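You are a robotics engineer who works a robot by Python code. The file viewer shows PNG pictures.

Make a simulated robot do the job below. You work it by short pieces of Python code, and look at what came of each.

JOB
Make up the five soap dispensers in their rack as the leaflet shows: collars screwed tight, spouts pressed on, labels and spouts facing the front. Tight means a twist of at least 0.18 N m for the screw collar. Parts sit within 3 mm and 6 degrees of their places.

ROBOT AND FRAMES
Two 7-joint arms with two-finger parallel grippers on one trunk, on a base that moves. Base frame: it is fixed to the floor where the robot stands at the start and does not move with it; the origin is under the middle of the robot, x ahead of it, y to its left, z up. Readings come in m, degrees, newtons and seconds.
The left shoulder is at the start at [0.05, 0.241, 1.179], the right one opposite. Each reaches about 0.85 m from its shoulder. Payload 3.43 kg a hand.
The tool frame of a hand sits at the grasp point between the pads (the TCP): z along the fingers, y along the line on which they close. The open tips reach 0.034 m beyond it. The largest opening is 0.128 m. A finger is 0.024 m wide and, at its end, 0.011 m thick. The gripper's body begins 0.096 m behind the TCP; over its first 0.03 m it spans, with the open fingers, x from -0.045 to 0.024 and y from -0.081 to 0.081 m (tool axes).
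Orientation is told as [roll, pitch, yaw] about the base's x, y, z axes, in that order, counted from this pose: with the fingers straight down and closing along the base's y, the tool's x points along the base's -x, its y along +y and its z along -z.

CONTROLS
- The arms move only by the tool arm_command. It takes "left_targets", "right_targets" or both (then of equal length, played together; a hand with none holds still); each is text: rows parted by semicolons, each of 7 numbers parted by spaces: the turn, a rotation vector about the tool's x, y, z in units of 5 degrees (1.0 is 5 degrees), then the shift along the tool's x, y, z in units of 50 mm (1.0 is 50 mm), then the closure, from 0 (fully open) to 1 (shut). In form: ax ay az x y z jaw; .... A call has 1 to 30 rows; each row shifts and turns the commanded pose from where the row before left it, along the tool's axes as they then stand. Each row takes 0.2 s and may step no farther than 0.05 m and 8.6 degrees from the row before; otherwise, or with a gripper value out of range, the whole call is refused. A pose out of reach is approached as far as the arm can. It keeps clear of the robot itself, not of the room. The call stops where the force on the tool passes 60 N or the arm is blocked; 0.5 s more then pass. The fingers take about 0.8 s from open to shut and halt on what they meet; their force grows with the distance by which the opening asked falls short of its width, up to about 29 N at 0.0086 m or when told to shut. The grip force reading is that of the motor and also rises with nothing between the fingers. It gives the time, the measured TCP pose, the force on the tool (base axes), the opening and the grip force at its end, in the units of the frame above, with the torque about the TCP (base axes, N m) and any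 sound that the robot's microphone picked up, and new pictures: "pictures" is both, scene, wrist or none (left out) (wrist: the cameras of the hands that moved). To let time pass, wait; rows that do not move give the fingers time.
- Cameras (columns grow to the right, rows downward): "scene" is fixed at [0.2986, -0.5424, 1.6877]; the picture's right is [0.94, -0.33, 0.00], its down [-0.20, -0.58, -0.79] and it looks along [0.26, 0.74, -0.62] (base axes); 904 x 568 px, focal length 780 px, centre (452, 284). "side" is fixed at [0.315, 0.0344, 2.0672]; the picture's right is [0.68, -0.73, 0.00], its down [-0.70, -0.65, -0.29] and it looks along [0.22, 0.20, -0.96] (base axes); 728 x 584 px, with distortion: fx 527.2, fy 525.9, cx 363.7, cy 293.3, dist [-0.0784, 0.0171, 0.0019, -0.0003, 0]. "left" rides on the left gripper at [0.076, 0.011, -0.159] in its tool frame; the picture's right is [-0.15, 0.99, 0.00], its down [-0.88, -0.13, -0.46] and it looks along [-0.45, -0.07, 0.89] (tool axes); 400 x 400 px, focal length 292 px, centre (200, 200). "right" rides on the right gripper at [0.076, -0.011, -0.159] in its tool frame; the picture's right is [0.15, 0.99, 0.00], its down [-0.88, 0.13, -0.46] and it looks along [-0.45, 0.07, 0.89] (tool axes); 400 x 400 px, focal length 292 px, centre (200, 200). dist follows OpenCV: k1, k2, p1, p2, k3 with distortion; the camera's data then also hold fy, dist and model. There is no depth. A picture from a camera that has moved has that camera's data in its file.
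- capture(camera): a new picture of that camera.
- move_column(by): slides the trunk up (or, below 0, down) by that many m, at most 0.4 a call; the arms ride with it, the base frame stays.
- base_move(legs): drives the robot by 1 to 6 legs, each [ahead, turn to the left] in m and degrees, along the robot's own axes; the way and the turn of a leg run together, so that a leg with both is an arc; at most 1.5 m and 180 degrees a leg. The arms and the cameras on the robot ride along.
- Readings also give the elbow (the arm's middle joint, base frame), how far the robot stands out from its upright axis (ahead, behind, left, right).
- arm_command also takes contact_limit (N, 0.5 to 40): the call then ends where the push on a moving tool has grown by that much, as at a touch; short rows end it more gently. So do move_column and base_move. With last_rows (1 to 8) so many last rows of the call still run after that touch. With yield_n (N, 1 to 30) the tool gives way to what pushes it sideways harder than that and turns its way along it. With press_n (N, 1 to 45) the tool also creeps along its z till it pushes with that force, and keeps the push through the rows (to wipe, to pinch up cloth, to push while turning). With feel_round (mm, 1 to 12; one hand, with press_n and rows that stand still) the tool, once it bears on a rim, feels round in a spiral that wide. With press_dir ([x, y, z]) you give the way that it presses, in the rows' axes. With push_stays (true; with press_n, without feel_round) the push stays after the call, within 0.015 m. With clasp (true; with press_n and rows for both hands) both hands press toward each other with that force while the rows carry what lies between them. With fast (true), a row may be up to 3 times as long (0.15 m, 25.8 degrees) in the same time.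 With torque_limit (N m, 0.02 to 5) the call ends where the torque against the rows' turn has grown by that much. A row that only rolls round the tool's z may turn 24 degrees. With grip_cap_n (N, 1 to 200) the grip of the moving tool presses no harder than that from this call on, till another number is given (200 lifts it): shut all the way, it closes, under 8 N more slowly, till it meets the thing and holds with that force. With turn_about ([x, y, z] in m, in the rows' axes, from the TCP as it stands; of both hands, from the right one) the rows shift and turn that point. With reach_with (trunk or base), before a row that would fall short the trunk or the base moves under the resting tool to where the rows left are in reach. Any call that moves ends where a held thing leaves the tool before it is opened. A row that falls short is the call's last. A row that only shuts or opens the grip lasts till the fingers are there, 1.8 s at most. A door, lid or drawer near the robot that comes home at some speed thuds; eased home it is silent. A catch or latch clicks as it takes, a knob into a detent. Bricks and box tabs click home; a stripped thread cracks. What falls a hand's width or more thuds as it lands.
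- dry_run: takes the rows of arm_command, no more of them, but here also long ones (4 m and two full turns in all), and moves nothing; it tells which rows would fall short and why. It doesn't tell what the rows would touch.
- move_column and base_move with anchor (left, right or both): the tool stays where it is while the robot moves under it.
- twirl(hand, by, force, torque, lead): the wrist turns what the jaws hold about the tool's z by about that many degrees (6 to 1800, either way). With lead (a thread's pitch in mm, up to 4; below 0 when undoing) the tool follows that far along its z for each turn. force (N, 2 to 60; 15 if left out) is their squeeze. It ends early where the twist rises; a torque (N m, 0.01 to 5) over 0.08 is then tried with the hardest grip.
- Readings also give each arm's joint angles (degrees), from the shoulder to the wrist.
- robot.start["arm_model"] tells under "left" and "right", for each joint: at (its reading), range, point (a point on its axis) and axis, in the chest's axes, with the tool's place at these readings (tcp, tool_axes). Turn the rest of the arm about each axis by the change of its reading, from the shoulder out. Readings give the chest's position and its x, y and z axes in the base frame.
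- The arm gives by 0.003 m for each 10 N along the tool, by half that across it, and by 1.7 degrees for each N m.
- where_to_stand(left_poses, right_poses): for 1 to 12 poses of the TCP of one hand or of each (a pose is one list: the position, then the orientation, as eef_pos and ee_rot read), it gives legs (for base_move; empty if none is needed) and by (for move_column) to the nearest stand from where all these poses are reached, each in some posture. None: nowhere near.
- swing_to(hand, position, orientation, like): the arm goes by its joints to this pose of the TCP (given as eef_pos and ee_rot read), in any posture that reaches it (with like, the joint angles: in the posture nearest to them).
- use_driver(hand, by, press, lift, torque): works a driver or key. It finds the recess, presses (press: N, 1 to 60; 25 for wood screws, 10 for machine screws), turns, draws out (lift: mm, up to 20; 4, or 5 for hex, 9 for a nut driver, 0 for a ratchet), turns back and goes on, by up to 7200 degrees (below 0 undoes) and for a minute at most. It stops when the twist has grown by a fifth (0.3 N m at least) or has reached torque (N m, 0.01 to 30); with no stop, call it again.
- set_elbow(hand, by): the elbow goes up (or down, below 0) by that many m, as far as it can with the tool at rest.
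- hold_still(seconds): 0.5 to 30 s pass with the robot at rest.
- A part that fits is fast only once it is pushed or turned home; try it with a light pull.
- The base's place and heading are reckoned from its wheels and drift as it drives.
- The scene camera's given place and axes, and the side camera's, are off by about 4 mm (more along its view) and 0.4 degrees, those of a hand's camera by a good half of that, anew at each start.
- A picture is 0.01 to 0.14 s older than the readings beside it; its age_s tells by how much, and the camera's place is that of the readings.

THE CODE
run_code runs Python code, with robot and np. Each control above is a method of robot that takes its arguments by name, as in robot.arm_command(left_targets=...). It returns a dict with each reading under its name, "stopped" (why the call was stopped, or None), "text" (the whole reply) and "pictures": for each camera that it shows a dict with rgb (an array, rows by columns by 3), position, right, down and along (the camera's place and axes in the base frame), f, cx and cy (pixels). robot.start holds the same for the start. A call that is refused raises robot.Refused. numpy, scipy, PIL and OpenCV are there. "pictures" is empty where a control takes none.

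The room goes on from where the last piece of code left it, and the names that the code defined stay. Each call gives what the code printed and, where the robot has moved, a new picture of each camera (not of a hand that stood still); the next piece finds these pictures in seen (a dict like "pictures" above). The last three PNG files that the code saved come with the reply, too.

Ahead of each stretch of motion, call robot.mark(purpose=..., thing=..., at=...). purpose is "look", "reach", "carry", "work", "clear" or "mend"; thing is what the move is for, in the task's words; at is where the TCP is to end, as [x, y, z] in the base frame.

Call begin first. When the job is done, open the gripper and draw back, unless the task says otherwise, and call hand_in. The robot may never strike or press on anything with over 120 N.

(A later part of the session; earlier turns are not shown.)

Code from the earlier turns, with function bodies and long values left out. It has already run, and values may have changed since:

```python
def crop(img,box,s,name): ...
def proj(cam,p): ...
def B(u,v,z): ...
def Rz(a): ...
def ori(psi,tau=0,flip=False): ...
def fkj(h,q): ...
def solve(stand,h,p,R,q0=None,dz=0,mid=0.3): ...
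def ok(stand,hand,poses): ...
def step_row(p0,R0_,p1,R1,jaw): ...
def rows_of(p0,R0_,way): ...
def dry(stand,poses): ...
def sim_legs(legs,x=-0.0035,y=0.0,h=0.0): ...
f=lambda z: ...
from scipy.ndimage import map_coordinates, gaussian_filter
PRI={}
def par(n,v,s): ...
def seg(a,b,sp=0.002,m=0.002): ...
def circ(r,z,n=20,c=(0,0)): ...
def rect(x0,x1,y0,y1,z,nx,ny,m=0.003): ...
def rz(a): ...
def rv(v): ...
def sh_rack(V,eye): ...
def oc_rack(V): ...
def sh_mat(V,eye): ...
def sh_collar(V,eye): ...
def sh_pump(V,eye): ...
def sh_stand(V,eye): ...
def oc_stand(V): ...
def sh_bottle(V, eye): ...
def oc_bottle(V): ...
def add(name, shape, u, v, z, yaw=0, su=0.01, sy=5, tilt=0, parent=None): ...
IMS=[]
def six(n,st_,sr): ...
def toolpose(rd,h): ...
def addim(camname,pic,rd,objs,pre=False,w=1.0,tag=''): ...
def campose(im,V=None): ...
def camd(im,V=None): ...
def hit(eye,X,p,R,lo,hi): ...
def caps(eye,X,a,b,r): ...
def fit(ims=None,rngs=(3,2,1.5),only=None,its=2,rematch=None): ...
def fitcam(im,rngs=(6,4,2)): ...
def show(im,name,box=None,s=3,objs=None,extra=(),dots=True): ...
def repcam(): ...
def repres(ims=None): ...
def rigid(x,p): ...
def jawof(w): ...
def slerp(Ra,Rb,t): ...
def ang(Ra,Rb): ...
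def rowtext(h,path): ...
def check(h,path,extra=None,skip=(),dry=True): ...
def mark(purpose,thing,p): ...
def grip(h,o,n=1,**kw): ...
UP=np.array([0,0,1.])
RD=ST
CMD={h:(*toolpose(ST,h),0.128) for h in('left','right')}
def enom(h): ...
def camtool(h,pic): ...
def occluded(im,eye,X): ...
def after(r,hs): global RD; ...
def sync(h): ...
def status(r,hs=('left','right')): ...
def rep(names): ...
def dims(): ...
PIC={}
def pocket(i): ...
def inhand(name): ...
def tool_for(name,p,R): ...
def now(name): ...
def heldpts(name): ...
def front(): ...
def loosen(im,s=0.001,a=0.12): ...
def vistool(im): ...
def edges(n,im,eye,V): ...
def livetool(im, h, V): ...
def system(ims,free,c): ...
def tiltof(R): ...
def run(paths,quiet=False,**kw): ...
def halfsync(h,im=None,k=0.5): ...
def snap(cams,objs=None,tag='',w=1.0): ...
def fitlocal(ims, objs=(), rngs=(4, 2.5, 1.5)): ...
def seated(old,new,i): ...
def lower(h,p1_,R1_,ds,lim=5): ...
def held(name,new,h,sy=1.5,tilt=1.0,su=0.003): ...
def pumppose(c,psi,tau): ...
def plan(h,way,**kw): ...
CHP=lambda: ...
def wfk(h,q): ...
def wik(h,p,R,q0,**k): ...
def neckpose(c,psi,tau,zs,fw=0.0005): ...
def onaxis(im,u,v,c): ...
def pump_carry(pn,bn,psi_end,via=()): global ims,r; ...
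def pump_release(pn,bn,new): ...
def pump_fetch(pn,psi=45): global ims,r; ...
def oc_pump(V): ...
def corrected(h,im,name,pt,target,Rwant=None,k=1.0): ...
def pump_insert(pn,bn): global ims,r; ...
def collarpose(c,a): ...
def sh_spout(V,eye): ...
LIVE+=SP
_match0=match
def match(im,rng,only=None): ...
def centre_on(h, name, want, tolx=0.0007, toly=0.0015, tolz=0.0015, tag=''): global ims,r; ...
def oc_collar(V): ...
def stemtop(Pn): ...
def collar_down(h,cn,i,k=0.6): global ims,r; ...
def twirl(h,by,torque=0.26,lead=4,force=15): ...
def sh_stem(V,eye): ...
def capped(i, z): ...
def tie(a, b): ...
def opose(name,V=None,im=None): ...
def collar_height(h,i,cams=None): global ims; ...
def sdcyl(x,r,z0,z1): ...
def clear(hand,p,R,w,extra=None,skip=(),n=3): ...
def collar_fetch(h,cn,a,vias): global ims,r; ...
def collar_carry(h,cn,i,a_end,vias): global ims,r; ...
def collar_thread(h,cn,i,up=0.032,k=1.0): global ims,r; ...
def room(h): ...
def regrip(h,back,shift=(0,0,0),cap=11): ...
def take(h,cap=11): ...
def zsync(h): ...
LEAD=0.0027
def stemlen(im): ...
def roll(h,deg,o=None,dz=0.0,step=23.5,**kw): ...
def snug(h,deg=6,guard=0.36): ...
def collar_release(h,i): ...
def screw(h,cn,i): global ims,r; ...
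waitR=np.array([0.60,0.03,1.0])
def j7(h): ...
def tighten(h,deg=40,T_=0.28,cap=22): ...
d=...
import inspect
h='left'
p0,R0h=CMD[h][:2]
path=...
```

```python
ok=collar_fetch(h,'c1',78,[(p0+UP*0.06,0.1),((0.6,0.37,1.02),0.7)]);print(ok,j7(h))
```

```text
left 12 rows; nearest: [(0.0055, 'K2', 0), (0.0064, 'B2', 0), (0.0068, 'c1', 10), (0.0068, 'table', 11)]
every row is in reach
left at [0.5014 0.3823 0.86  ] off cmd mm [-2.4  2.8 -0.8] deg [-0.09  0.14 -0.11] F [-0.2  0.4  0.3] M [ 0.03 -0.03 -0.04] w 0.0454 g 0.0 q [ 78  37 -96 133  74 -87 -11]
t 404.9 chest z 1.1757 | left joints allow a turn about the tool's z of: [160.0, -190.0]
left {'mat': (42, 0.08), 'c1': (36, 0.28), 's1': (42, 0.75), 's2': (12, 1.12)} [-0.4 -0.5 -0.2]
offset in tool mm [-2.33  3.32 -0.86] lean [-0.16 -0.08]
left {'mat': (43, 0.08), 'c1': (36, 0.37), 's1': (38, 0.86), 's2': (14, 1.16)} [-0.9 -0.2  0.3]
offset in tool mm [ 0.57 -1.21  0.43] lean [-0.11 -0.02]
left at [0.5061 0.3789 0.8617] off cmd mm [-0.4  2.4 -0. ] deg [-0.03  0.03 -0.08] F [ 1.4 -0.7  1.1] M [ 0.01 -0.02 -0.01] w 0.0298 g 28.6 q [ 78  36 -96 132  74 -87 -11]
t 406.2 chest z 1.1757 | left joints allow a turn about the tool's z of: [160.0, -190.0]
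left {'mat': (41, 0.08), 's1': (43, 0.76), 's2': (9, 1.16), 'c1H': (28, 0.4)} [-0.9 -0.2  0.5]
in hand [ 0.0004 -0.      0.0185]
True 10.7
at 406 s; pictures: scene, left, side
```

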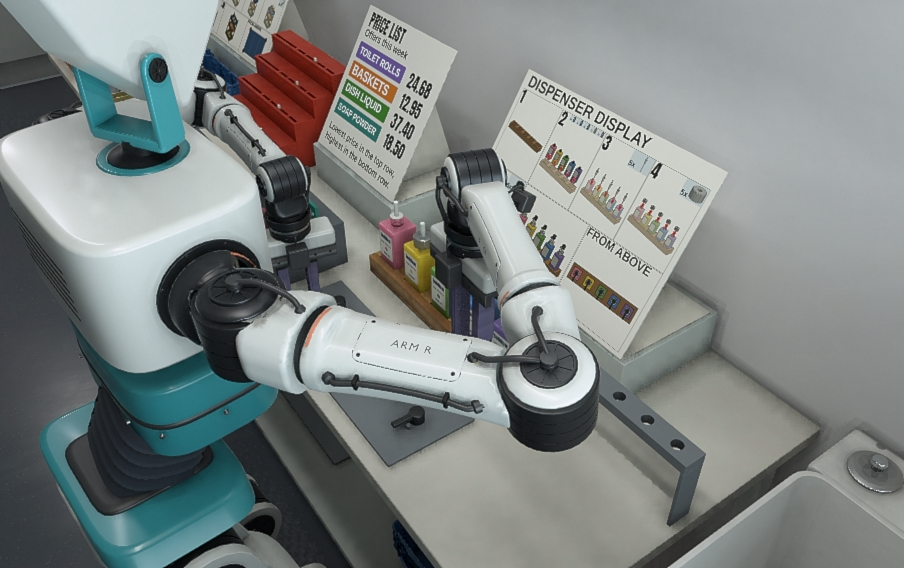

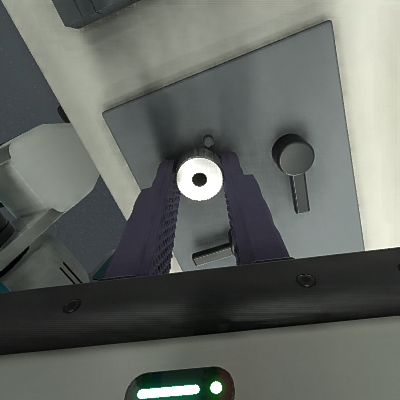

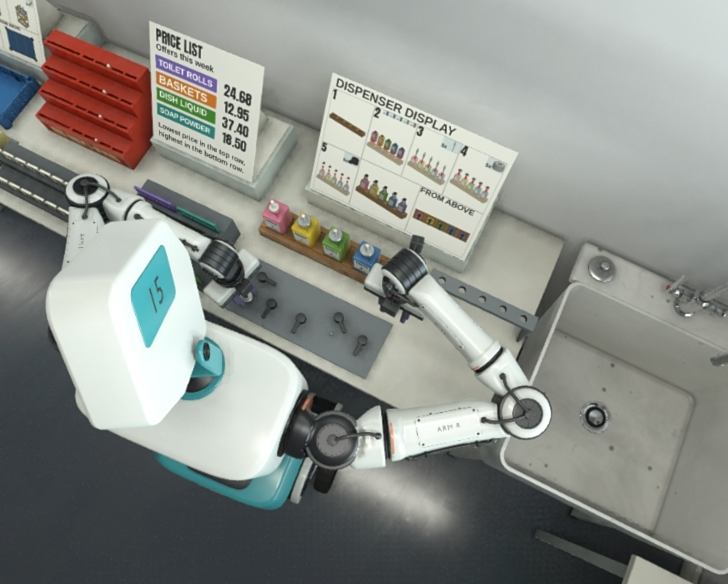

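```python
p0=CMD[h][0]
ok=collar_carry(h,'c1',1,256,[(p0+UP*0.05,0.05),((0.61,0.385,1.035),0.5)]);print(ok,j7(h))
```

```text
left 27 rows; nearest: [(0.0115, 'P1', 26), (0.0185, 'stud', 0), (0.0215, 'B1', 26), (0.0233, 's1', 0)]
every row is in reach
left at [0.7081 0.3971 1.0025] off cmd mm [ 0.4 -0.   0.4] deg [ 0.15  0.17 -0.37] F [ 0.1 -0.   0.7] M [ 0.02  0.   -0.01] w 0.0298 g 28.5 q [ 96  26 -87  88  95 -96 132]
t 412.0 chest z 1.1786 | left joints allow a turn about the tool's z of: [300.0, -40.0]
left {'rack': (47, 0.63), 'mat': (27, 0.16), 'B1': (15, 0.18), 'B2': (23, 0.38), 'P1': (4, 0.69), 's1': (36, 0.51), 'S2': (14, 0.44), 'K2': (24, 0.81)} [ 0.9 -0.7  0.2]
hole - flange mm [-0.55  0.1  35.08] lean [ 0.18 -0.2 ]
True -132.2
at 412 s; pictures: scene, left, side
```

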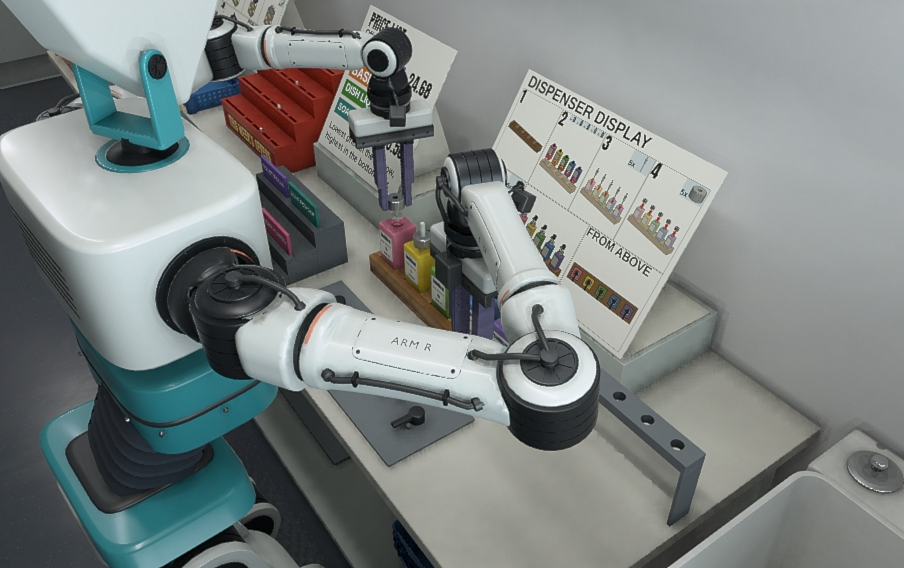

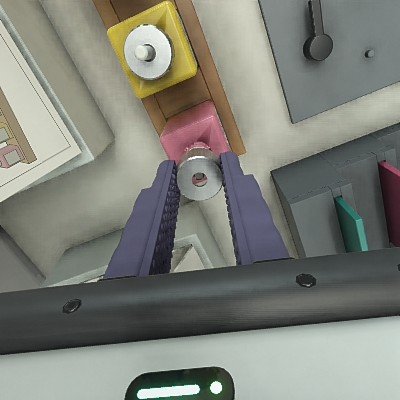

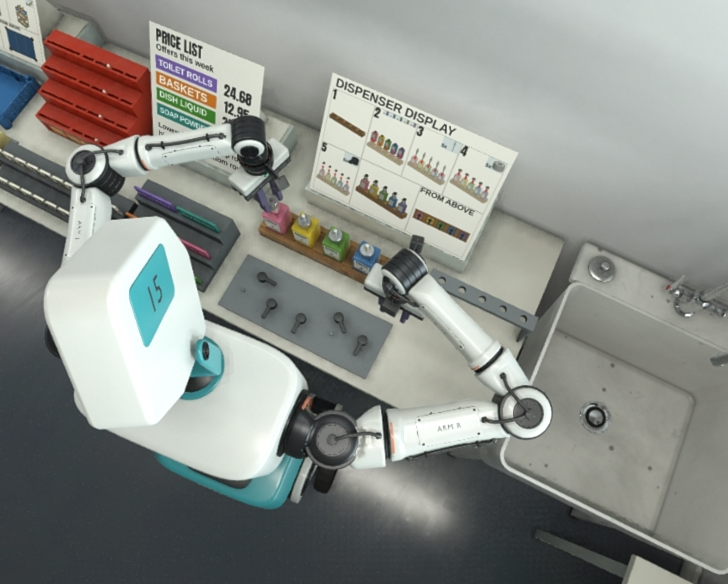

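```python
d=collar_thread(h,'c1',1,up=0.0315,k=0.9)
```

```text
c1H error mm [-0.55  0.1   3.58] lean [ 0.18 -0.2 ] yaw err 0.00
left at [0.7077 0.3966 0.9777] off cmd mm [-0.5 -0.5 -0.8] deg [ 0.18 -0.02 -0.44] F [ 2.2 -0.2  0.5] M [ 0.03 -0.13  0.01] w 0.0299 g 29.5 q [ 93  27 -88  89  93 -93 132]
t 414.4 chest z 1.1786 | left joints allow a turn about the tool's z of: [300.0, -40.0]
left {'rack': (40, 0.59), 'mat': (25, 0.18), 'B1': (10, 0.32), 'B2': (22, 0.5), 'P1': (3, 0.8), 's1': (35, 0.62), 'S2': (14, 0.59), 'K2': (20, 1.04)} [ 0.7 -0.2  0.6]
collar top - flange mm [-0.38  0.11 10.15] lean [-0.09 -0.11]
at 414 s; pictures: scene, left, side
```

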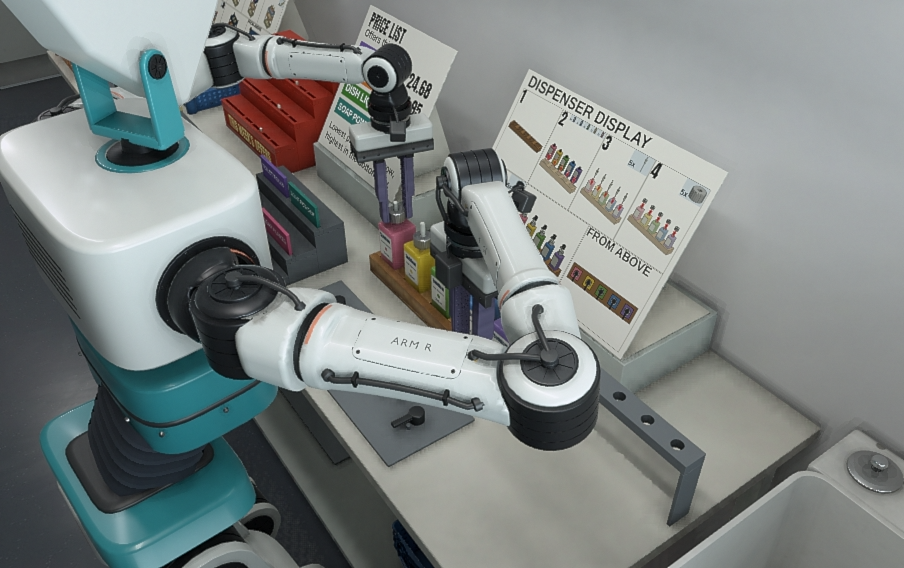

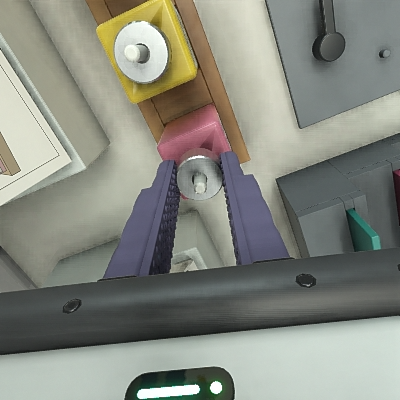

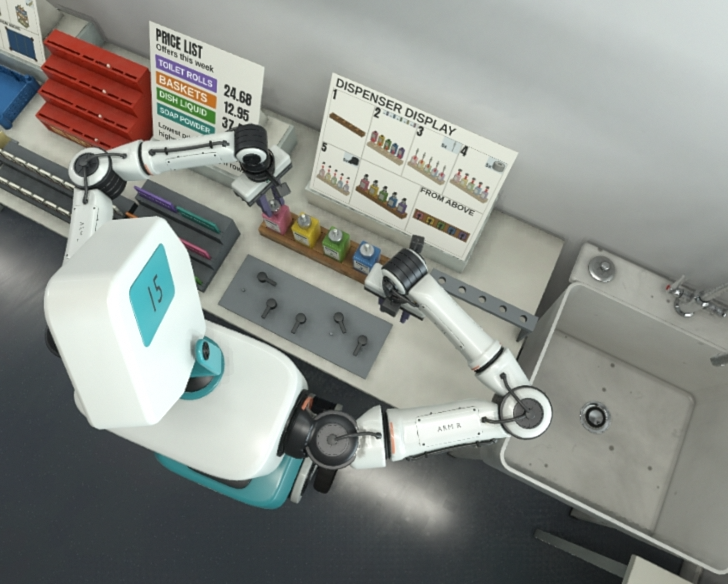

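```python
ok=screw(h,'c1',1);print(ok)
```

```text
left at [0.7074 0.3987 0.9746] off cmd mm [-0.8  1.6 -3.9] deg [ 0.12 -0.25 -0.24] F [ 1.  -0.3  3.1] M [-0.02 -0.05  0.02] w 0.0296 g 29.5 q [  87   26  -80   90   87  -98 -166]
t 417.9 chest z 1.1786 | left joints allow a turn about the tool's z of: [0.0, -340.0]
left {'rack': (42, 0.66), 'mat': (21, 0.12), 'B1': (18, 0.37), 'B2': (32, 0.14), 'B3': (10, 0.29), 'P1': (6, 0.67), 's1': (43, 0.81), 's2': (33, 0.31), 'S2': (5, 0.89), 'K2': (24, 0.41)} [1.3 0.2 0.5]
after first stroke [-1.1  0.9  7.1]
left at [0.7091 0.3971 0.9718] off cmd mm [-0.1  0.2 -0.9] deg [-0.05  0.08 -0.35] F [1.1 0.5 0.9] M [ 0.07 -0.02  0.03] w 0.0301 g 8.6 q [  88   26  -81   89   88  -98 -165]
t 426.8 chest z 1.1765 | left joints allow a turn about the tool's z of: [0.0, -340.0]
total 615
left at [0.709  0.3973 0.9701] off cmd mm [-0.3  0.5 -0.8] deg [ 0.15 -0.09 -0.58] F [0.9 0.1 3.2] M [0.04 0.02 0.01] w 0.0297 g 8.8 q [  87   26  -81   89   87  -98 -165]
t 435.6 chest z 1.1791 | left joints allow a turn about the tool's z of: [0.0, -340.0]
total 931
left at [0.7084 0.3987 0.9678] off cmd mm [0. 0. 0.] deg [0. 0. 0.] F [0.  0.1 0. ] M [ 0.02 -0.05 -0.13] w 0.0296 g 8.7 q [ 86  26 -79  89  86 -99 -17]
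t 445.0 chest z 1.1765 | left joints allow a turn about the tool's z of: [150.0, -190.0] | stopped in row 14 (left hand): the torque grew by the amount asked; the commanded pose is now the measured one
total 1100
left at [0.7084 0.3988 0.9677] off cmd mm [0. 0. 0.] deg [0. 0. 0.] F [-1.3 -0.3  0.6] M [0.02 0.02 0.  ] w 0.0294 g 21.8 q [ 86  26 -79  89  86 -99 -22]
t 446.3 chest z 1.1765 | left joints allow a turn about the tool's z of: [150.0, -190.0] | stopped in row 5 (left hand): the torque grew by the amount asked; the commanded pose is now the measured one
turned 4.8
True
at 446 s; pictures: scene, left, side
```

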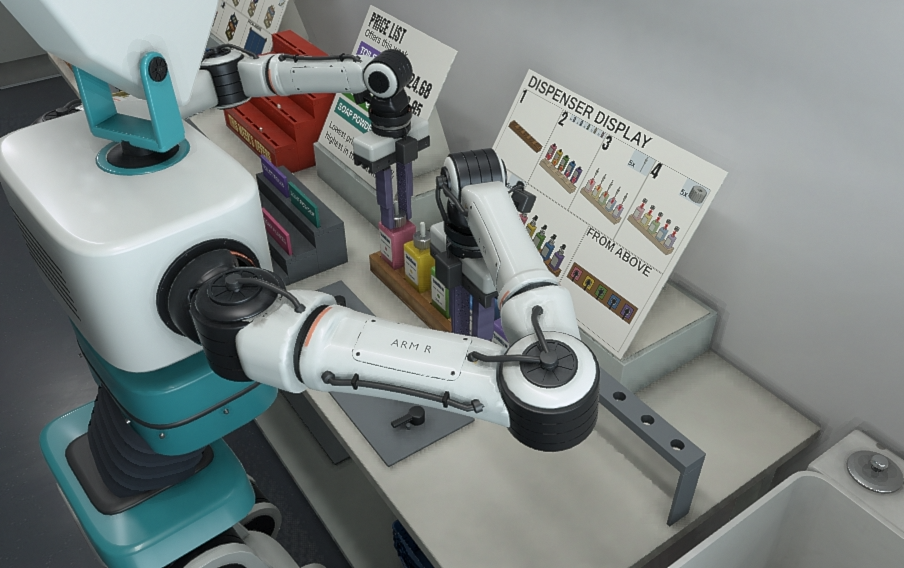

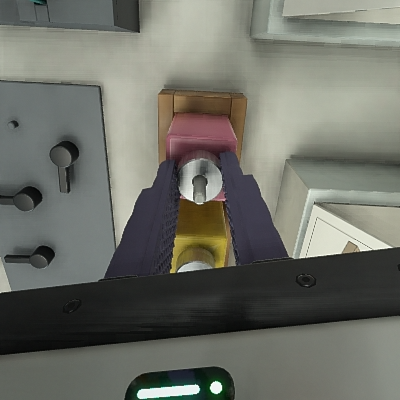

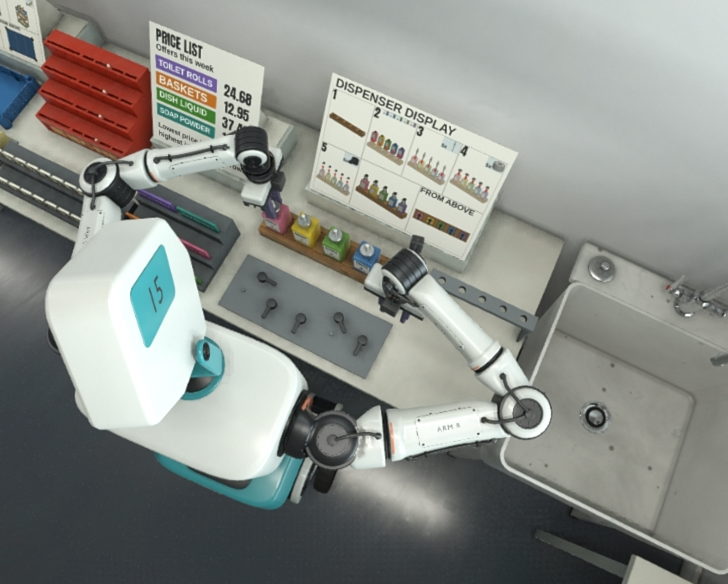

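```python
print(LEAD)
collar_release(h,1)
for i in range(1,6):print(i,opose('K%d'%i)[0].round(4),opose('S%d'%i)[0].round(4))
im=snap(['scene'])[0]
```

```text
0.0027
left {'rack': (34, 0.31), 'mat': (28, 0.21), 'B1': (29, 0.12), 'B2': (14, 0.37), 's1': (43, 0.67), 's2': (25, 0.64), 's3': (35, 0.4), 'S1': (12, 0.9), 'K1': (24, 0.42)} [-0.6  0.2  0.7]
collar top above flange mm 0.90 +- 0.83
B1        [0.708  0.3983 0.9466] yaw 179.4 sd mm [0.22, 0.33, 0.0] 
S1        [0.7079 0.3978 0.9486] yaw -0.0 sd mm [0.25, 0.42, 0.0] 
1 [0.7079 0.3978 0.9495] [0.7079 0.3978 0.9486]
2 [0.7079 0.3151 0.9492] [0.7079 0.3151 0.9486]
3 [0.7085 0.233  0.9508] [0.7085 0.233  0.9486]
4 [0.7085 0.1515 0.9512] [0.7085 0.1515 0.9486]
5 [0.7086 0.0695 0.9518] [0.7086 0.0695 0.9486]
at 447 s; pictures: scene, left, side
```

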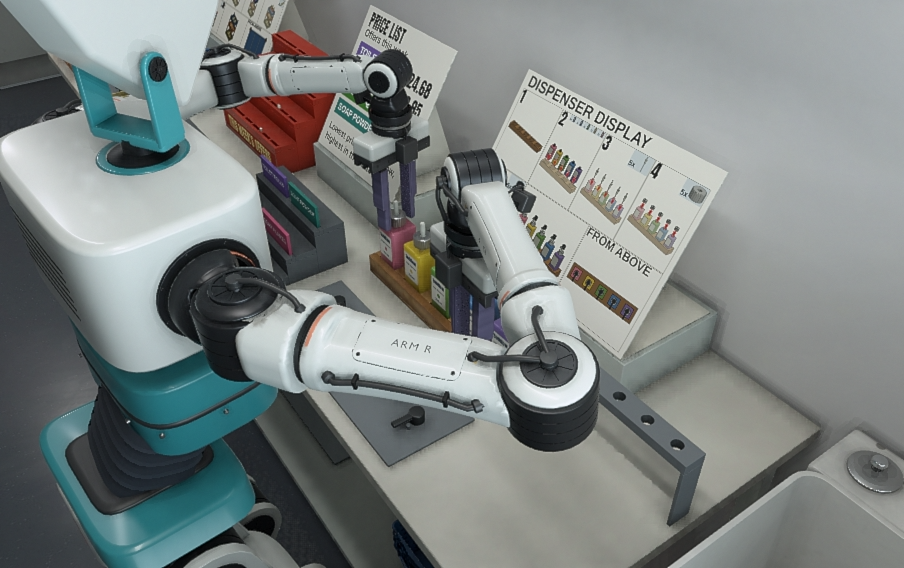

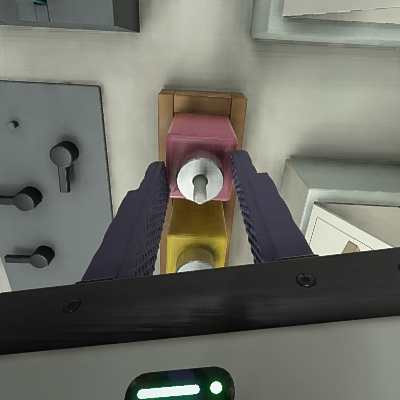

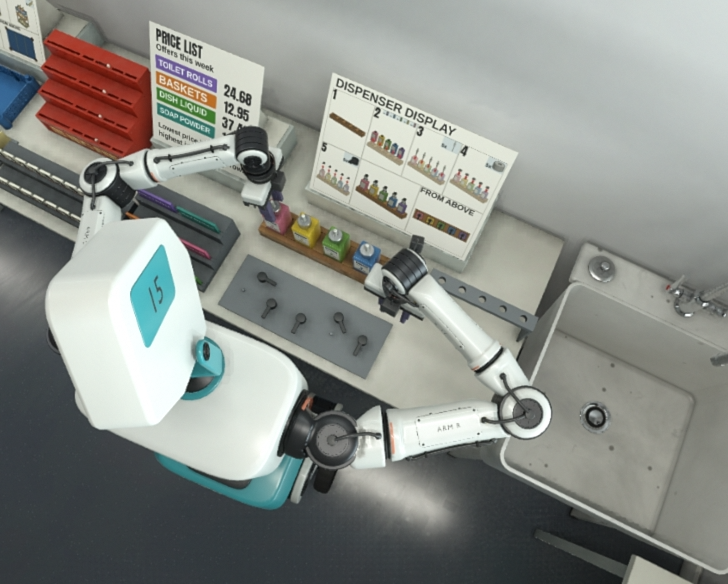

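```python
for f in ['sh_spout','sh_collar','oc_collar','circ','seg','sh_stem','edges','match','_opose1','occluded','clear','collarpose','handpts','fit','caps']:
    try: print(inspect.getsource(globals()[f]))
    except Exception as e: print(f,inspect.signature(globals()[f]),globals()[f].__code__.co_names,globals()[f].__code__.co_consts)
print(IMS[128].keys())
crop(IMS[128]['rgb'],(250,115,340,225),8,'a.png')
crop(IMS[132]['rgb'],(0,110,110,290),5,'b.png')
show(IMS[128],'c.png',(250,115,340,225),8)
```

```text
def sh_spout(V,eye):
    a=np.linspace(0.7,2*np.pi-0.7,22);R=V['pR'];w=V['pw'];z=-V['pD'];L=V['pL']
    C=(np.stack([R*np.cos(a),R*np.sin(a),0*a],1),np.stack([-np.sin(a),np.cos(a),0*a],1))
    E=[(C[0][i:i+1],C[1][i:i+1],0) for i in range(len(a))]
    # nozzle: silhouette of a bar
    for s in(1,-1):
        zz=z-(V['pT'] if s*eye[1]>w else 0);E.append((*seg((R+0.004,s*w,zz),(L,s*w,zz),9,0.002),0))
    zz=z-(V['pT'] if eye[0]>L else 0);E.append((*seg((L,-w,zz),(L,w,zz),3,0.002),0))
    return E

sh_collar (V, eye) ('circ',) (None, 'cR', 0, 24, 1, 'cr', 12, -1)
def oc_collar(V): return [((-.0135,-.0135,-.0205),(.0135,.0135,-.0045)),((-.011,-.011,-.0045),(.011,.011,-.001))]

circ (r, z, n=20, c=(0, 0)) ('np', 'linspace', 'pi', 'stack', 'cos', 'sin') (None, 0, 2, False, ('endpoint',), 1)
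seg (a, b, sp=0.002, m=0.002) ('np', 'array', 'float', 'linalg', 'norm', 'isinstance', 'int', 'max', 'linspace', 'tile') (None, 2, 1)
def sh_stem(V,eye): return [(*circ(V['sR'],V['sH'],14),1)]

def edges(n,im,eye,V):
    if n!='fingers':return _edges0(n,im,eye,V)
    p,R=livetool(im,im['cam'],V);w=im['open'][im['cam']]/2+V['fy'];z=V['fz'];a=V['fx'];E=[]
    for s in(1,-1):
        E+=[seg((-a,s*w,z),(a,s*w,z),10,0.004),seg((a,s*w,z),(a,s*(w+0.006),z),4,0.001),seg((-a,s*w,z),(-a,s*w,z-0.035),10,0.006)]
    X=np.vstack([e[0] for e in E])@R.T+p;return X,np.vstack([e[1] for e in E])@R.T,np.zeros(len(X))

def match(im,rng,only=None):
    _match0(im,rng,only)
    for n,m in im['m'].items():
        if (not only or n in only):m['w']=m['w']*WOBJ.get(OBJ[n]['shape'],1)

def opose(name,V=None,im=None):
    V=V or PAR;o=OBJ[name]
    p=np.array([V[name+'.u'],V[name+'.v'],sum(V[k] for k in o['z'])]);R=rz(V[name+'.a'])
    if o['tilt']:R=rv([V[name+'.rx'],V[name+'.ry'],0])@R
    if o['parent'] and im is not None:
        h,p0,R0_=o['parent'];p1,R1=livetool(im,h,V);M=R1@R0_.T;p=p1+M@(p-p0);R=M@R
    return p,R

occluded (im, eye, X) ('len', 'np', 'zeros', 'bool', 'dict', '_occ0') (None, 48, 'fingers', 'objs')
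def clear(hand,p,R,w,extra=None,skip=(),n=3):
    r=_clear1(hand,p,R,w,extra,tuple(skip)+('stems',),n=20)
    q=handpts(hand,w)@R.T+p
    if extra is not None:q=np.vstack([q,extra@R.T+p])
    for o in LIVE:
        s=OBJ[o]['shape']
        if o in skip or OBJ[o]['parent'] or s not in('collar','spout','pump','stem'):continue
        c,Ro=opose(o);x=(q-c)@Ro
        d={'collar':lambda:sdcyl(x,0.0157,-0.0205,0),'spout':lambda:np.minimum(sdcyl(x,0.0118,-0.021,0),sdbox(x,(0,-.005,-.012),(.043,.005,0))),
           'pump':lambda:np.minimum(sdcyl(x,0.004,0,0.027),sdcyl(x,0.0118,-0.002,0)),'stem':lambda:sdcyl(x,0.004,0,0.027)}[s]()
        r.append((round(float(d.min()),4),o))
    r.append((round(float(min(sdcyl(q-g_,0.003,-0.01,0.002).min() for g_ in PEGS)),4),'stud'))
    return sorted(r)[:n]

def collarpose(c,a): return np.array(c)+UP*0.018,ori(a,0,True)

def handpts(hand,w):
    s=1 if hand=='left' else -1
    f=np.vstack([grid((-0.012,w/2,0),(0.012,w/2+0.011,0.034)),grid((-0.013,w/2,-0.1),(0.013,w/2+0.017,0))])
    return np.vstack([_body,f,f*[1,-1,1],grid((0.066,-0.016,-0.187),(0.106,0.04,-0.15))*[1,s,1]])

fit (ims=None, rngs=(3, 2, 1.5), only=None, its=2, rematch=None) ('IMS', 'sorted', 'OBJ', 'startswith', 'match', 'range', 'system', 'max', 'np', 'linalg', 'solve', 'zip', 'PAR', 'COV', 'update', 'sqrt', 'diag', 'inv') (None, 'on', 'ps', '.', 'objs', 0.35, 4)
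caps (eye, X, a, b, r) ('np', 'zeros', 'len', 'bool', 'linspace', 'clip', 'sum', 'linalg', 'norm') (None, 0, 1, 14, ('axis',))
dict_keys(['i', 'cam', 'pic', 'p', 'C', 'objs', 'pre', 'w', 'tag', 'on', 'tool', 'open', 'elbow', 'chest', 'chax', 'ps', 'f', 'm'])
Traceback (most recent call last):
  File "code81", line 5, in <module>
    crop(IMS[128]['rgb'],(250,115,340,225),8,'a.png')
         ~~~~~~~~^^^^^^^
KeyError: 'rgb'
at 447 s; pictures: none, as the robot has not moved
```

```python
crop(IMS[128]['pic']['rgb'],(250,115,340,225),8,'a.png')
crop(IMS[132]['pic']['rgb'],(0,110,110,290),5,'b.png')
show(IMS[128],'c.png',(250,115,340,225),8)
```

```text
at 447 s; pictures: a.png, b.png, c.png
```

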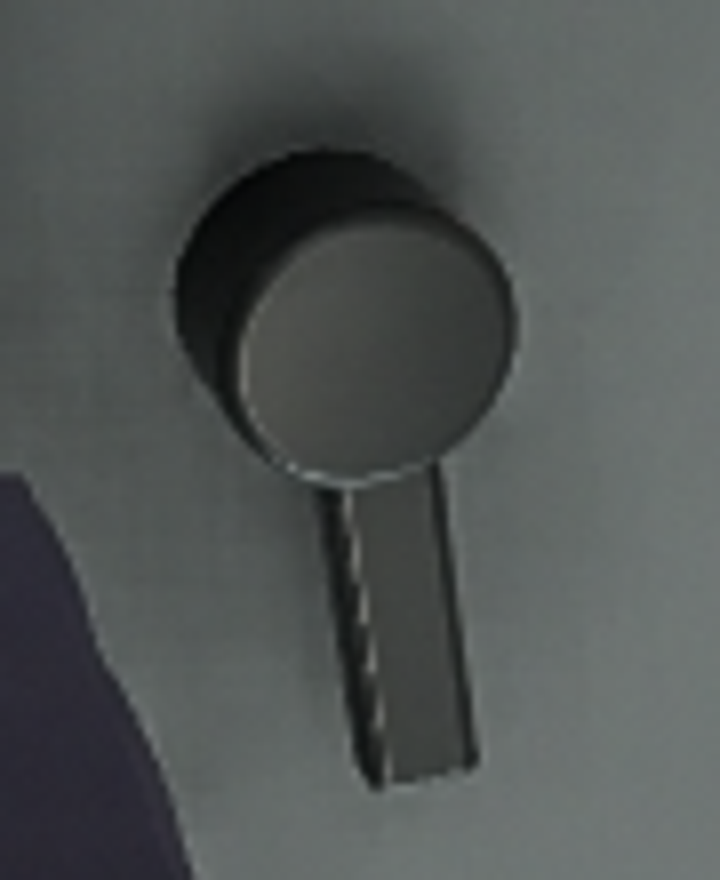

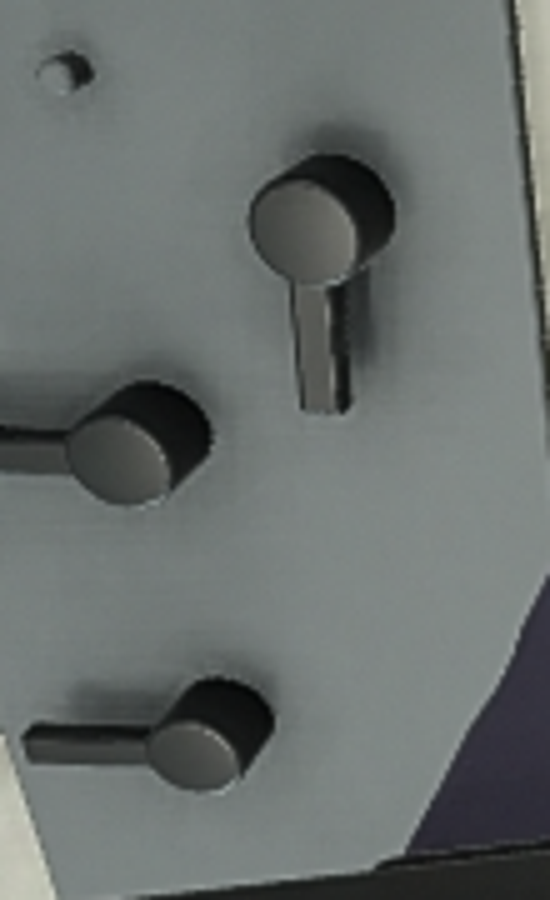

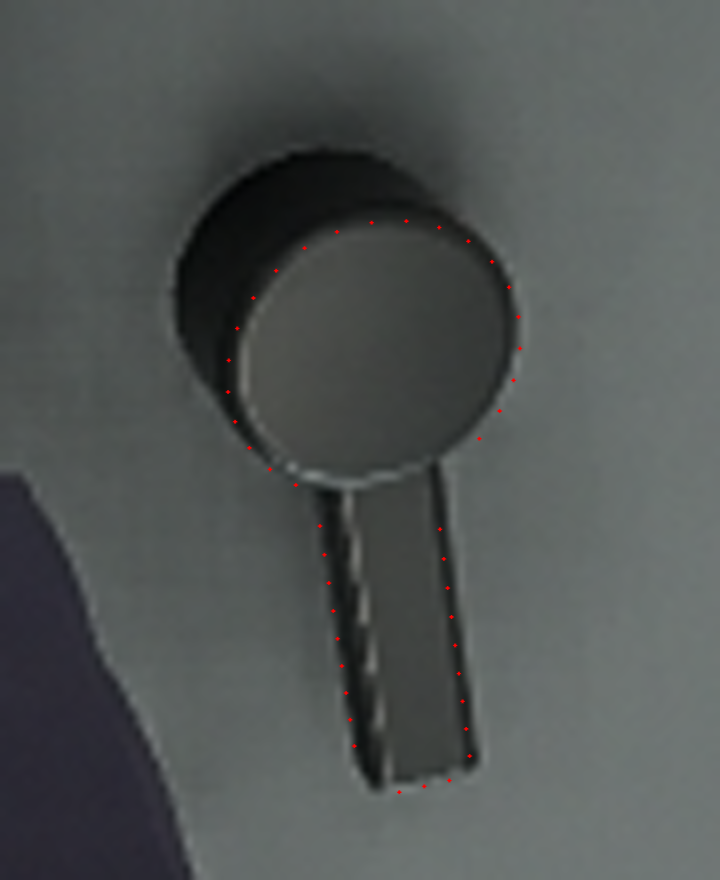

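```python
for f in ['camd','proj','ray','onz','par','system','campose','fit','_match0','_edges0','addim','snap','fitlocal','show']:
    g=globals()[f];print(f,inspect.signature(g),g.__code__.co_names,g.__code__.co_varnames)
print({k:PRI[k] for k in ['pR','pw','pD','pL','pT','zs','s1.u','s1.a']})
import dis
dis.dis(fit)
```

```text
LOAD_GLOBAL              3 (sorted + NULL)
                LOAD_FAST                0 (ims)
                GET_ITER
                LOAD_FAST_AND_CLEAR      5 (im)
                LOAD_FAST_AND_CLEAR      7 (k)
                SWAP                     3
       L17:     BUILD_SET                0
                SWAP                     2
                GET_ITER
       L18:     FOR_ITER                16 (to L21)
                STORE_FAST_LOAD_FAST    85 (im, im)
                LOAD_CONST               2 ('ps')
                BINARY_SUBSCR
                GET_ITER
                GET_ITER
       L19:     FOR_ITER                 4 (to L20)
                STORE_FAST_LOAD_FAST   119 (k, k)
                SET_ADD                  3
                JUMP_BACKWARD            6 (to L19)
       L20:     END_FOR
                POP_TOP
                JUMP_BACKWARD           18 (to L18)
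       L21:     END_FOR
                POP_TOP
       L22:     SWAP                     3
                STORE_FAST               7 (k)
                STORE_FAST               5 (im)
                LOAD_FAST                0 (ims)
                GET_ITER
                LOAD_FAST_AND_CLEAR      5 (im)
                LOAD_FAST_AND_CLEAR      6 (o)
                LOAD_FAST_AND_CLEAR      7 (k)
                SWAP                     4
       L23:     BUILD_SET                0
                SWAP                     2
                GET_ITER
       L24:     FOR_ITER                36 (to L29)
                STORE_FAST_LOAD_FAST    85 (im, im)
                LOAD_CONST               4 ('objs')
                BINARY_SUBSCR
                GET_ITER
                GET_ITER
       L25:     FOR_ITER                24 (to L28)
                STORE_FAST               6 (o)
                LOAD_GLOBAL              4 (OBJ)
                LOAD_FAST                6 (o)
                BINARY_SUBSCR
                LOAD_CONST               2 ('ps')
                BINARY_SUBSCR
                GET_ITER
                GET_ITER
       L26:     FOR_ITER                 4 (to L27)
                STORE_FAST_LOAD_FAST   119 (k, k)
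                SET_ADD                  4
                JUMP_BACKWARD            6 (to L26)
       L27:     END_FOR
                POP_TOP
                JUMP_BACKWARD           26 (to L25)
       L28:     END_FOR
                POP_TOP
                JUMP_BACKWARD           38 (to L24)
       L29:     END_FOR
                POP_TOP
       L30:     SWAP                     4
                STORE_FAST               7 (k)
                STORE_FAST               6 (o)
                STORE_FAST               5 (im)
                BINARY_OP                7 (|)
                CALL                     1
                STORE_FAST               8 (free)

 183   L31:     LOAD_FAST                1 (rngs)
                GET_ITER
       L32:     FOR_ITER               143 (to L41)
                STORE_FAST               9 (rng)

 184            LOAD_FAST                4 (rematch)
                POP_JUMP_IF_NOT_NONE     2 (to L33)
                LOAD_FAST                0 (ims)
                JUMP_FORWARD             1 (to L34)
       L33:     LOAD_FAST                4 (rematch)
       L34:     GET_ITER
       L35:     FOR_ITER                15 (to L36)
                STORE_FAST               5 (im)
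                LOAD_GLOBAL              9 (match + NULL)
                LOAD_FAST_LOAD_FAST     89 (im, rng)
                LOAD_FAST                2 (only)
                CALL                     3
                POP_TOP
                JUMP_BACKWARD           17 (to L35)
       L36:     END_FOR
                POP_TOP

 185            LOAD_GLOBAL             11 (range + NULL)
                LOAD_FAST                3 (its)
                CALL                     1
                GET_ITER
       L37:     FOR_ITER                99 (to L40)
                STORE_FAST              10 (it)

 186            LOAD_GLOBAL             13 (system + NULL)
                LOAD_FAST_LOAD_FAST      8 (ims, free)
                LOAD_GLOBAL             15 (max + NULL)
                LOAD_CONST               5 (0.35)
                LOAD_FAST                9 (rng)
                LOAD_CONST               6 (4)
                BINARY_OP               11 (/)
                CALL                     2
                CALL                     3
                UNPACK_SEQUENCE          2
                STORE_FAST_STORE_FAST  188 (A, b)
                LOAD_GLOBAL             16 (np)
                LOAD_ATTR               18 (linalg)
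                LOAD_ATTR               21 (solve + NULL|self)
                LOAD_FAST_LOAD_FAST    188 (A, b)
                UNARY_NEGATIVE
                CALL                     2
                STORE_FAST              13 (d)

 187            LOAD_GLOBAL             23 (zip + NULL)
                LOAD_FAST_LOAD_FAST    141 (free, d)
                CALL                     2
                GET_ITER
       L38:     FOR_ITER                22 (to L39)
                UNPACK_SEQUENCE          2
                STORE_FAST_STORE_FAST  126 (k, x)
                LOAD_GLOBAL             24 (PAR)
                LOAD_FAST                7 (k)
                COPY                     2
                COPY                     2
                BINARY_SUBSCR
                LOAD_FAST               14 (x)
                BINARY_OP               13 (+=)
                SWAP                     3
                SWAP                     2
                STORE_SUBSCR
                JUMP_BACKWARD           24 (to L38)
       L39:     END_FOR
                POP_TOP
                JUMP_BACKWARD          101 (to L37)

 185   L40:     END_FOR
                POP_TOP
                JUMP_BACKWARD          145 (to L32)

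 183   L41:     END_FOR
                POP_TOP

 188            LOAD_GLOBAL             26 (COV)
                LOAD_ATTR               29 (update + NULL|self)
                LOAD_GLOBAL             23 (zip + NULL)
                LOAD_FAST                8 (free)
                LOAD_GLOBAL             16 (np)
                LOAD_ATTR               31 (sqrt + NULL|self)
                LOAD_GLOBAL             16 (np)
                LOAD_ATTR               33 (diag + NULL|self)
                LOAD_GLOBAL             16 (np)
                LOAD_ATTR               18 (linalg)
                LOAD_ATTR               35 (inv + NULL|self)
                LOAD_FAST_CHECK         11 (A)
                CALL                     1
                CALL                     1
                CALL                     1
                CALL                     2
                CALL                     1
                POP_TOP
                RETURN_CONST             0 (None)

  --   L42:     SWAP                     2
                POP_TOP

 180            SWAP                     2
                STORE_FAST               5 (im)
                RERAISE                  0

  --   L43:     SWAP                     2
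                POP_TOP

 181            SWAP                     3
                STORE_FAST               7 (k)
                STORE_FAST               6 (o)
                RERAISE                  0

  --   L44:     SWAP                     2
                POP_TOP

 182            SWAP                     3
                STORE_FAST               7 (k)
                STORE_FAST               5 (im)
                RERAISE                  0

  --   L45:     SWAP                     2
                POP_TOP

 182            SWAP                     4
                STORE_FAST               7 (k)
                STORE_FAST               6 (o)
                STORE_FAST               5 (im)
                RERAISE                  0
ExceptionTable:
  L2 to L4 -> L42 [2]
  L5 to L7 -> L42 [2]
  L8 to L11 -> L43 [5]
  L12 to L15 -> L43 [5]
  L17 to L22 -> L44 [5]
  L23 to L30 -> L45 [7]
at 447 s; pictures: none, as the robot has not moved
```

```python
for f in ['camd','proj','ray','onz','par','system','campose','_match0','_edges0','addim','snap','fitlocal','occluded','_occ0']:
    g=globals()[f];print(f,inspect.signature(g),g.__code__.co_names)
print({k:PRI[k] for k in ['pR','pw','pD','pL','pT','zs','s1.u','s1.a']})
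c=camd(IMS[128]);print({k:(v if k!='rgb' else None) for k,v in c.items()})
print(proj(c,opose('s1')[0]), proj(c,B(opose('s1')[0])))
print(IMS[128]['m']['s1'].keys(), type(IMS[128]['f']), IMS[128]['ps'],IMS[128]['objs'])
```

```text
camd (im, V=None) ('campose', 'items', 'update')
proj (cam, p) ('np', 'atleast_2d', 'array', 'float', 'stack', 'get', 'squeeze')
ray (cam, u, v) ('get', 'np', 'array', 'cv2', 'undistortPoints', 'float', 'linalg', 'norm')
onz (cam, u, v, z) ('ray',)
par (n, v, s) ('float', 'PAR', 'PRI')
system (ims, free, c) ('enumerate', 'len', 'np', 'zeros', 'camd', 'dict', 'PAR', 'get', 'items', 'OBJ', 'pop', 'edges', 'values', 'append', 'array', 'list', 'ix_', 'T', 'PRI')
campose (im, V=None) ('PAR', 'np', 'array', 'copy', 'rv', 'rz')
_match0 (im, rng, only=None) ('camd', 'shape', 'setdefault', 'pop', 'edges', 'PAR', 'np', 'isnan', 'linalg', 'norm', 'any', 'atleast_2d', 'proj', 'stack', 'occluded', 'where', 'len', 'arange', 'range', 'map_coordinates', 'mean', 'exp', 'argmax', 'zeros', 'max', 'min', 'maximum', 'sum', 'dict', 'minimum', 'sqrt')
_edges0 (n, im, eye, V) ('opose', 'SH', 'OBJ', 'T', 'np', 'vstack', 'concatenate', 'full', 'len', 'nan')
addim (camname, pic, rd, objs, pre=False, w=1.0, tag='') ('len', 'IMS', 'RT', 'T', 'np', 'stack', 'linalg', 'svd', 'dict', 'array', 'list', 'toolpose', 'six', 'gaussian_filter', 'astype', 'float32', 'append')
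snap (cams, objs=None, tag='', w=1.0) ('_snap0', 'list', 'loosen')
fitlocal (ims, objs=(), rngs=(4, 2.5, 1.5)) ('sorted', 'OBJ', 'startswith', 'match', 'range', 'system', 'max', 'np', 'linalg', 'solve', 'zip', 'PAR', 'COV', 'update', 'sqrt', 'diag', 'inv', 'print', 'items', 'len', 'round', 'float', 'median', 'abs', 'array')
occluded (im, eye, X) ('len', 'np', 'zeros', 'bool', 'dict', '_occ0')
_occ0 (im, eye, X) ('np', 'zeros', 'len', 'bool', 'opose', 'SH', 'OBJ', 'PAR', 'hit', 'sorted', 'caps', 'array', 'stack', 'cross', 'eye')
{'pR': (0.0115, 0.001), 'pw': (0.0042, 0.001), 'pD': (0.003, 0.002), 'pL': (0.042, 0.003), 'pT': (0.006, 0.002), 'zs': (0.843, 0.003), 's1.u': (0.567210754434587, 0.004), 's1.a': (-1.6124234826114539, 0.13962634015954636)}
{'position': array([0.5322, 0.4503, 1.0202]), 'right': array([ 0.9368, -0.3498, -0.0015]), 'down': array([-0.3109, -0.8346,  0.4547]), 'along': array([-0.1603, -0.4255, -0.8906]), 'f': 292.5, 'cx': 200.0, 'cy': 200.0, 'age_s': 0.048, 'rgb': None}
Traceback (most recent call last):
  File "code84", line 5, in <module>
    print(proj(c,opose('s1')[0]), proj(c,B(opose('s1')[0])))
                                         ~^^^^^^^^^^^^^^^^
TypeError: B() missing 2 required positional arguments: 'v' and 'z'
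at 447 s; pictures: none, as the robot has not moved
```

```python
SP=dict(R=0.0115,H=0.0206,b=0.0006,w=0.0042,D=0.003,T=0.006,L=0.042,sl=0.0)
def sp_sel(S,e):
    # list of (kind, parameter) silhouette samples for eye e in the spout frame
    out=[];ae=np.arctan2(e[1],e[0]);de=np.hypot(e[0],e[1]);half=np.arccos(min(1,S['R']/max(de,1e-6)))
    for a in np.linspace(-np.pi,np.pi,44,endpoint=False):
        d=abs((a-ae+np.pi)%(2*np.pi)-np.pi)
        if d<half-0.12:out.append(('bot',a))
        elif d>half+0.12:out.append(('top',a))
    if de>0.03:
        for s in(1,-1):
            for z in np.linspace(0.25,0.8,3):out.append(('side',(ae+s*half,z)))
    for s in(1,-1):
        for x in np.linspace(0.12,0.92,10):out.append(('noz',(s,x,s*e[1]>S['w'])))
    for y in(-0.4,0,0.4):out.append(('tip',(y,e[0]>S['L'])))
    return out
def sp_pts(S,sel):
    X=[];Tn=[];N=[]
    for k,a in sel:
        if k in('bot','top'):
            n=np.array([np.cos(a),np.sin(a),0]);X.append(n*S['R']+[0,0,-S['H'] if k=='bot' else -S['b']]);Tn.append([-n[1],n[0],0]);N.append(n)
        elif k=='side':
            n=np.array([np.cos(a[0]),np.sin(a[0]),0]);X.append(n*S['R']+[0,0,-S['H']*a[1]]);Tn.append([0,0,1]);N.append(n)
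        elif k=='noz':
            x=0.0125+a[1]*(S['L']-0.0125);X.append([x,a[0]*S['w'],-S['D']-S['T']*a[2]-S['sl']*x]);Tn.append([1,0,0]);N.append([0,a[0],0])
        else:X.append([S['L'],a[0]*S['w'],-S['D']-S['T']*a[1]-S['sl']*S['L']]);Tn.append([0,1,0]);N.append([1,0,0])
    return np.array(X,float),np.array(Tn,float),np.array(N,float)
def sp_inside(S,q,m=0.0):
    return ((np.hypot(q[...,0],q[...,1])<S['R']+m)&(q[...,2]<m)&(q[...,2]>-S['H']-m))|((q[...,0]>0)&(q[...,0]<S['L']+m)&(abs(q[...,1])<S['w']+m)&(q[...,2]<-S['D']+m)&(q[...,2]>-S['D']-S['T']-m))
def sp_match(im,p,R,S,rng=2.5,thr=5,occ=True):
    c=camd(im);e=R.T@(c['position']-p);sel=sp_sel(S,e);X,Tn,N=sp_pts(S,sel)
    # keep true outline: a point just outside must not have the spout before or behind it
    Xo=X+N*0.0012;d=e-Xo;d/=np.linalg.norm(d,axis=1)[:,None]
    hid=sp_inside(S,Xo[:,None]+d[:,None]*np.linspace(-0.04,0.04,161)[None,:,None]).any(1)
    W=X@R.T+p;u=np.atleast_2d(proj(c,W));t=np.atleast_2d(proj(c,W+Tn@R.T*1e-4))-u;o=np.atleast_2d(proj(c,W+N@R.T*1e-4))-u
    n=np.stack([t[:,1],-t[:,0]],1);n/=np.linalg.norm(n,axis=1)[:,None];n*=np.sign((n*o).sum(1))[:,None]
    g=im['pic']['rgb'].astype(float).mean(2);Hh,Ww=g.shape
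    ok=~hid&(u[:,0]>4)&(u[:,0]<Ww-5)&(u[:,1]>4)&(u[:,1]<Hh-5)&((W-c['position'])@c['along']>0.02)
    if occ and ok.any():ok&=~occluded(im,c['position'],W+(N*0.0015)@R.T+UP*0.0005)
    s=np.arange(-rng-0.5,rng+0.51,0.125);res=[]
    for i in np.where(ok)[0]:
        tt=np.array([-n[i,1],n[i,0]]);pr=np.mean([map_coordinates(g,[u[i,1]+s*n[i,1]+k*tt[1]-OFF,u[i,0]+s*n[i,0]+k*tt[0]-OFF],order=3,prefilter=False) for k in(-0.7,0,0.7)],0)
        gr=pr[8:]-pr[:-8];sc=s[4:-4];j=np.argmax(gr*np.exp(-0.5*(sc/rng)**2*0.5))
        if gr[j]<thr or j in(0,len(gr)-1):continue
        lo=j;hi=j
        while lo>0 and gr[lo-1]>0.6*gr[j]:lo-=1
        while hi<len(gr)-1 and gr[hi+1]>0.6*gr[j]:hi+=1
        w=gr[lo:hi+1]-0.6*gr[j];res.append((i,u[i]+n[i]*(w@sc[lo:hi+1]/w.sum()),n[i],min(1,gr[j]/15)))
    return dict(c=c,sel=[sel[r_[0]] for r_ in res],u=np.array([r_[1] for r_ in res]),n=np.array([r_[2] for r_ in res]),w=np.array([r_[3] for r_ in res]))
def sp_res(m,p,R,S):
    X=sp_pts(S,m['sel'])[0];return ((np.atleast_2d(proj(m['c'],X@R.T+p))-m['u'])*m['n']).sum(1)
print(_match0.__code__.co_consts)
OFF=0.0
print(proj(camd(IMS[128]),opose('s1')[0]))
for j,im in enumerate(IMS):
    if im['cam'] in('left','right') and j>60:
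        c=camd(im);o=[]
        for k in range(1,6):
            m=sp_match(im,*opose('s%d'%k),SP)
            if len(m['sel'])>25:o.append((k,len(m['sel']),round(float(np.linalg.norm(c['position']-opose('s%d'%k)[0])),2),round(float(np.median(abs(sp_res(m,*opose('s%d'%k),SP)))),2)))
        if o:print(j,im['cam'],im['tag'],o)
```

```text
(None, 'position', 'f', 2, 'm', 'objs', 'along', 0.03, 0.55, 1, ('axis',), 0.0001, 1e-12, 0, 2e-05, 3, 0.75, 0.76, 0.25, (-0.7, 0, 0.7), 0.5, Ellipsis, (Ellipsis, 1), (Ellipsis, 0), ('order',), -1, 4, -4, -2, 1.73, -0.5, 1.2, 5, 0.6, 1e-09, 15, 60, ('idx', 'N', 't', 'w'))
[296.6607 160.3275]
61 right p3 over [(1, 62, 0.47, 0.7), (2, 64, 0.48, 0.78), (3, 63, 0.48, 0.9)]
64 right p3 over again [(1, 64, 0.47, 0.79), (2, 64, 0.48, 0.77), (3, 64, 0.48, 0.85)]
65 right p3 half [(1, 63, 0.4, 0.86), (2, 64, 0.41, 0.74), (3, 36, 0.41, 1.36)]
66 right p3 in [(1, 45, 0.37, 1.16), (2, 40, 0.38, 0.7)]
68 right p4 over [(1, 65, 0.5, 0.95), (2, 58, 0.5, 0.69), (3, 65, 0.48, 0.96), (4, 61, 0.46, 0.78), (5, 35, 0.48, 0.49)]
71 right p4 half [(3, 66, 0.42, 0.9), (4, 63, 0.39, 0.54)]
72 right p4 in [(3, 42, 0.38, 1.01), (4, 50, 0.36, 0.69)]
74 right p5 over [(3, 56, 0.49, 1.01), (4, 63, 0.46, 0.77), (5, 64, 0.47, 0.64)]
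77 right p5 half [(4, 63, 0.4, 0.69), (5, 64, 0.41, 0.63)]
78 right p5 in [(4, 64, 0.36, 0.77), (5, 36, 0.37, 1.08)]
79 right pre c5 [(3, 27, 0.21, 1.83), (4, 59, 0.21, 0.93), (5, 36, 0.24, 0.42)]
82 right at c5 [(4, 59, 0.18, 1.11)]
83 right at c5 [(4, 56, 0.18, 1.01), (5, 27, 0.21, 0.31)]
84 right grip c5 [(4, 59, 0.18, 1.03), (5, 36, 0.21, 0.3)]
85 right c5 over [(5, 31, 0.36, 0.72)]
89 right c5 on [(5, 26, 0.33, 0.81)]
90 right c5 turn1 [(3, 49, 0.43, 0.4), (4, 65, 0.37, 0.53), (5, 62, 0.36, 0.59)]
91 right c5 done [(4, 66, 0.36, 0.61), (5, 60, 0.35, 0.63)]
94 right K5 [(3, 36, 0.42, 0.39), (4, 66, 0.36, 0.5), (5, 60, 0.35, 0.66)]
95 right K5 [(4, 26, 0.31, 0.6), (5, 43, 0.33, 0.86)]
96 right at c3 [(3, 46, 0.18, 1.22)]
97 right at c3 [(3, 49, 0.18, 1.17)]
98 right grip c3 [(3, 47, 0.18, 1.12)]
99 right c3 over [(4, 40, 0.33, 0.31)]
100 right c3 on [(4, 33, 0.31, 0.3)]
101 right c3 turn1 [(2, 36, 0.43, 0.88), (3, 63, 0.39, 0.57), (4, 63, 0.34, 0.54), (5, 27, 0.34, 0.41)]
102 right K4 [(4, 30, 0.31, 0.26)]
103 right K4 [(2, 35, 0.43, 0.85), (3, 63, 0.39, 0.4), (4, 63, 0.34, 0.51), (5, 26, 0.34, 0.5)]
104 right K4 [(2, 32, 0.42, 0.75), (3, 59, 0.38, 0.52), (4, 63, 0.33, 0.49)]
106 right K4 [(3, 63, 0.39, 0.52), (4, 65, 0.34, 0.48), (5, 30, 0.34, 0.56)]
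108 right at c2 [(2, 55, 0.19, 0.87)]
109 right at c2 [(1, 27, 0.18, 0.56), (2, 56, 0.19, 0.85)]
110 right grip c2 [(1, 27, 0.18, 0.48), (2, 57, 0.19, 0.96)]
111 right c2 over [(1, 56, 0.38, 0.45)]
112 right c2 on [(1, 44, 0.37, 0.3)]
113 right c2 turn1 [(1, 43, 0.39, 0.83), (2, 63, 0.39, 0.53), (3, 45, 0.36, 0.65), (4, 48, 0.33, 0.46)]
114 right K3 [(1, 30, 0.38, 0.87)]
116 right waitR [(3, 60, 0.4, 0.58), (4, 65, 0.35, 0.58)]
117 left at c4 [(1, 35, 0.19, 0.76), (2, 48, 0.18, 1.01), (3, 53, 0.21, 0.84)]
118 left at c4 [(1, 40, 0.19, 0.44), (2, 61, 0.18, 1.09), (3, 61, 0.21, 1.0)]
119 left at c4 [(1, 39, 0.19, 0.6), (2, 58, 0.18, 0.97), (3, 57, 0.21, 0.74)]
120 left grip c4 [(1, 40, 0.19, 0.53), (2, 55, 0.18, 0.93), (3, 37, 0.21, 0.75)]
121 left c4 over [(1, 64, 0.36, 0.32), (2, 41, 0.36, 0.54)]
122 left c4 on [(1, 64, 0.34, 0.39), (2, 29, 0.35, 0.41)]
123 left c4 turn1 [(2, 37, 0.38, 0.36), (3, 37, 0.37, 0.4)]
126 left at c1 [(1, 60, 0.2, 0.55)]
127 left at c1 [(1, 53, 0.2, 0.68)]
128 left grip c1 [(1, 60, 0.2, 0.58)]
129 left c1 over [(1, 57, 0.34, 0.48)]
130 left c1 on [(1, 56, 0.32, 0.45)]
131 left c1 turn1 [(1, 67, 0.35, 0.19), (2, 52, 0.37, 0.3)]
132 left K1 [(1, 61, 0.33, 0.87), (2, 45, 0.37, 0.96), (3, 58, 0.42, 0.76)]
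at 447 s; pictures: none, as the robot has not moved
```

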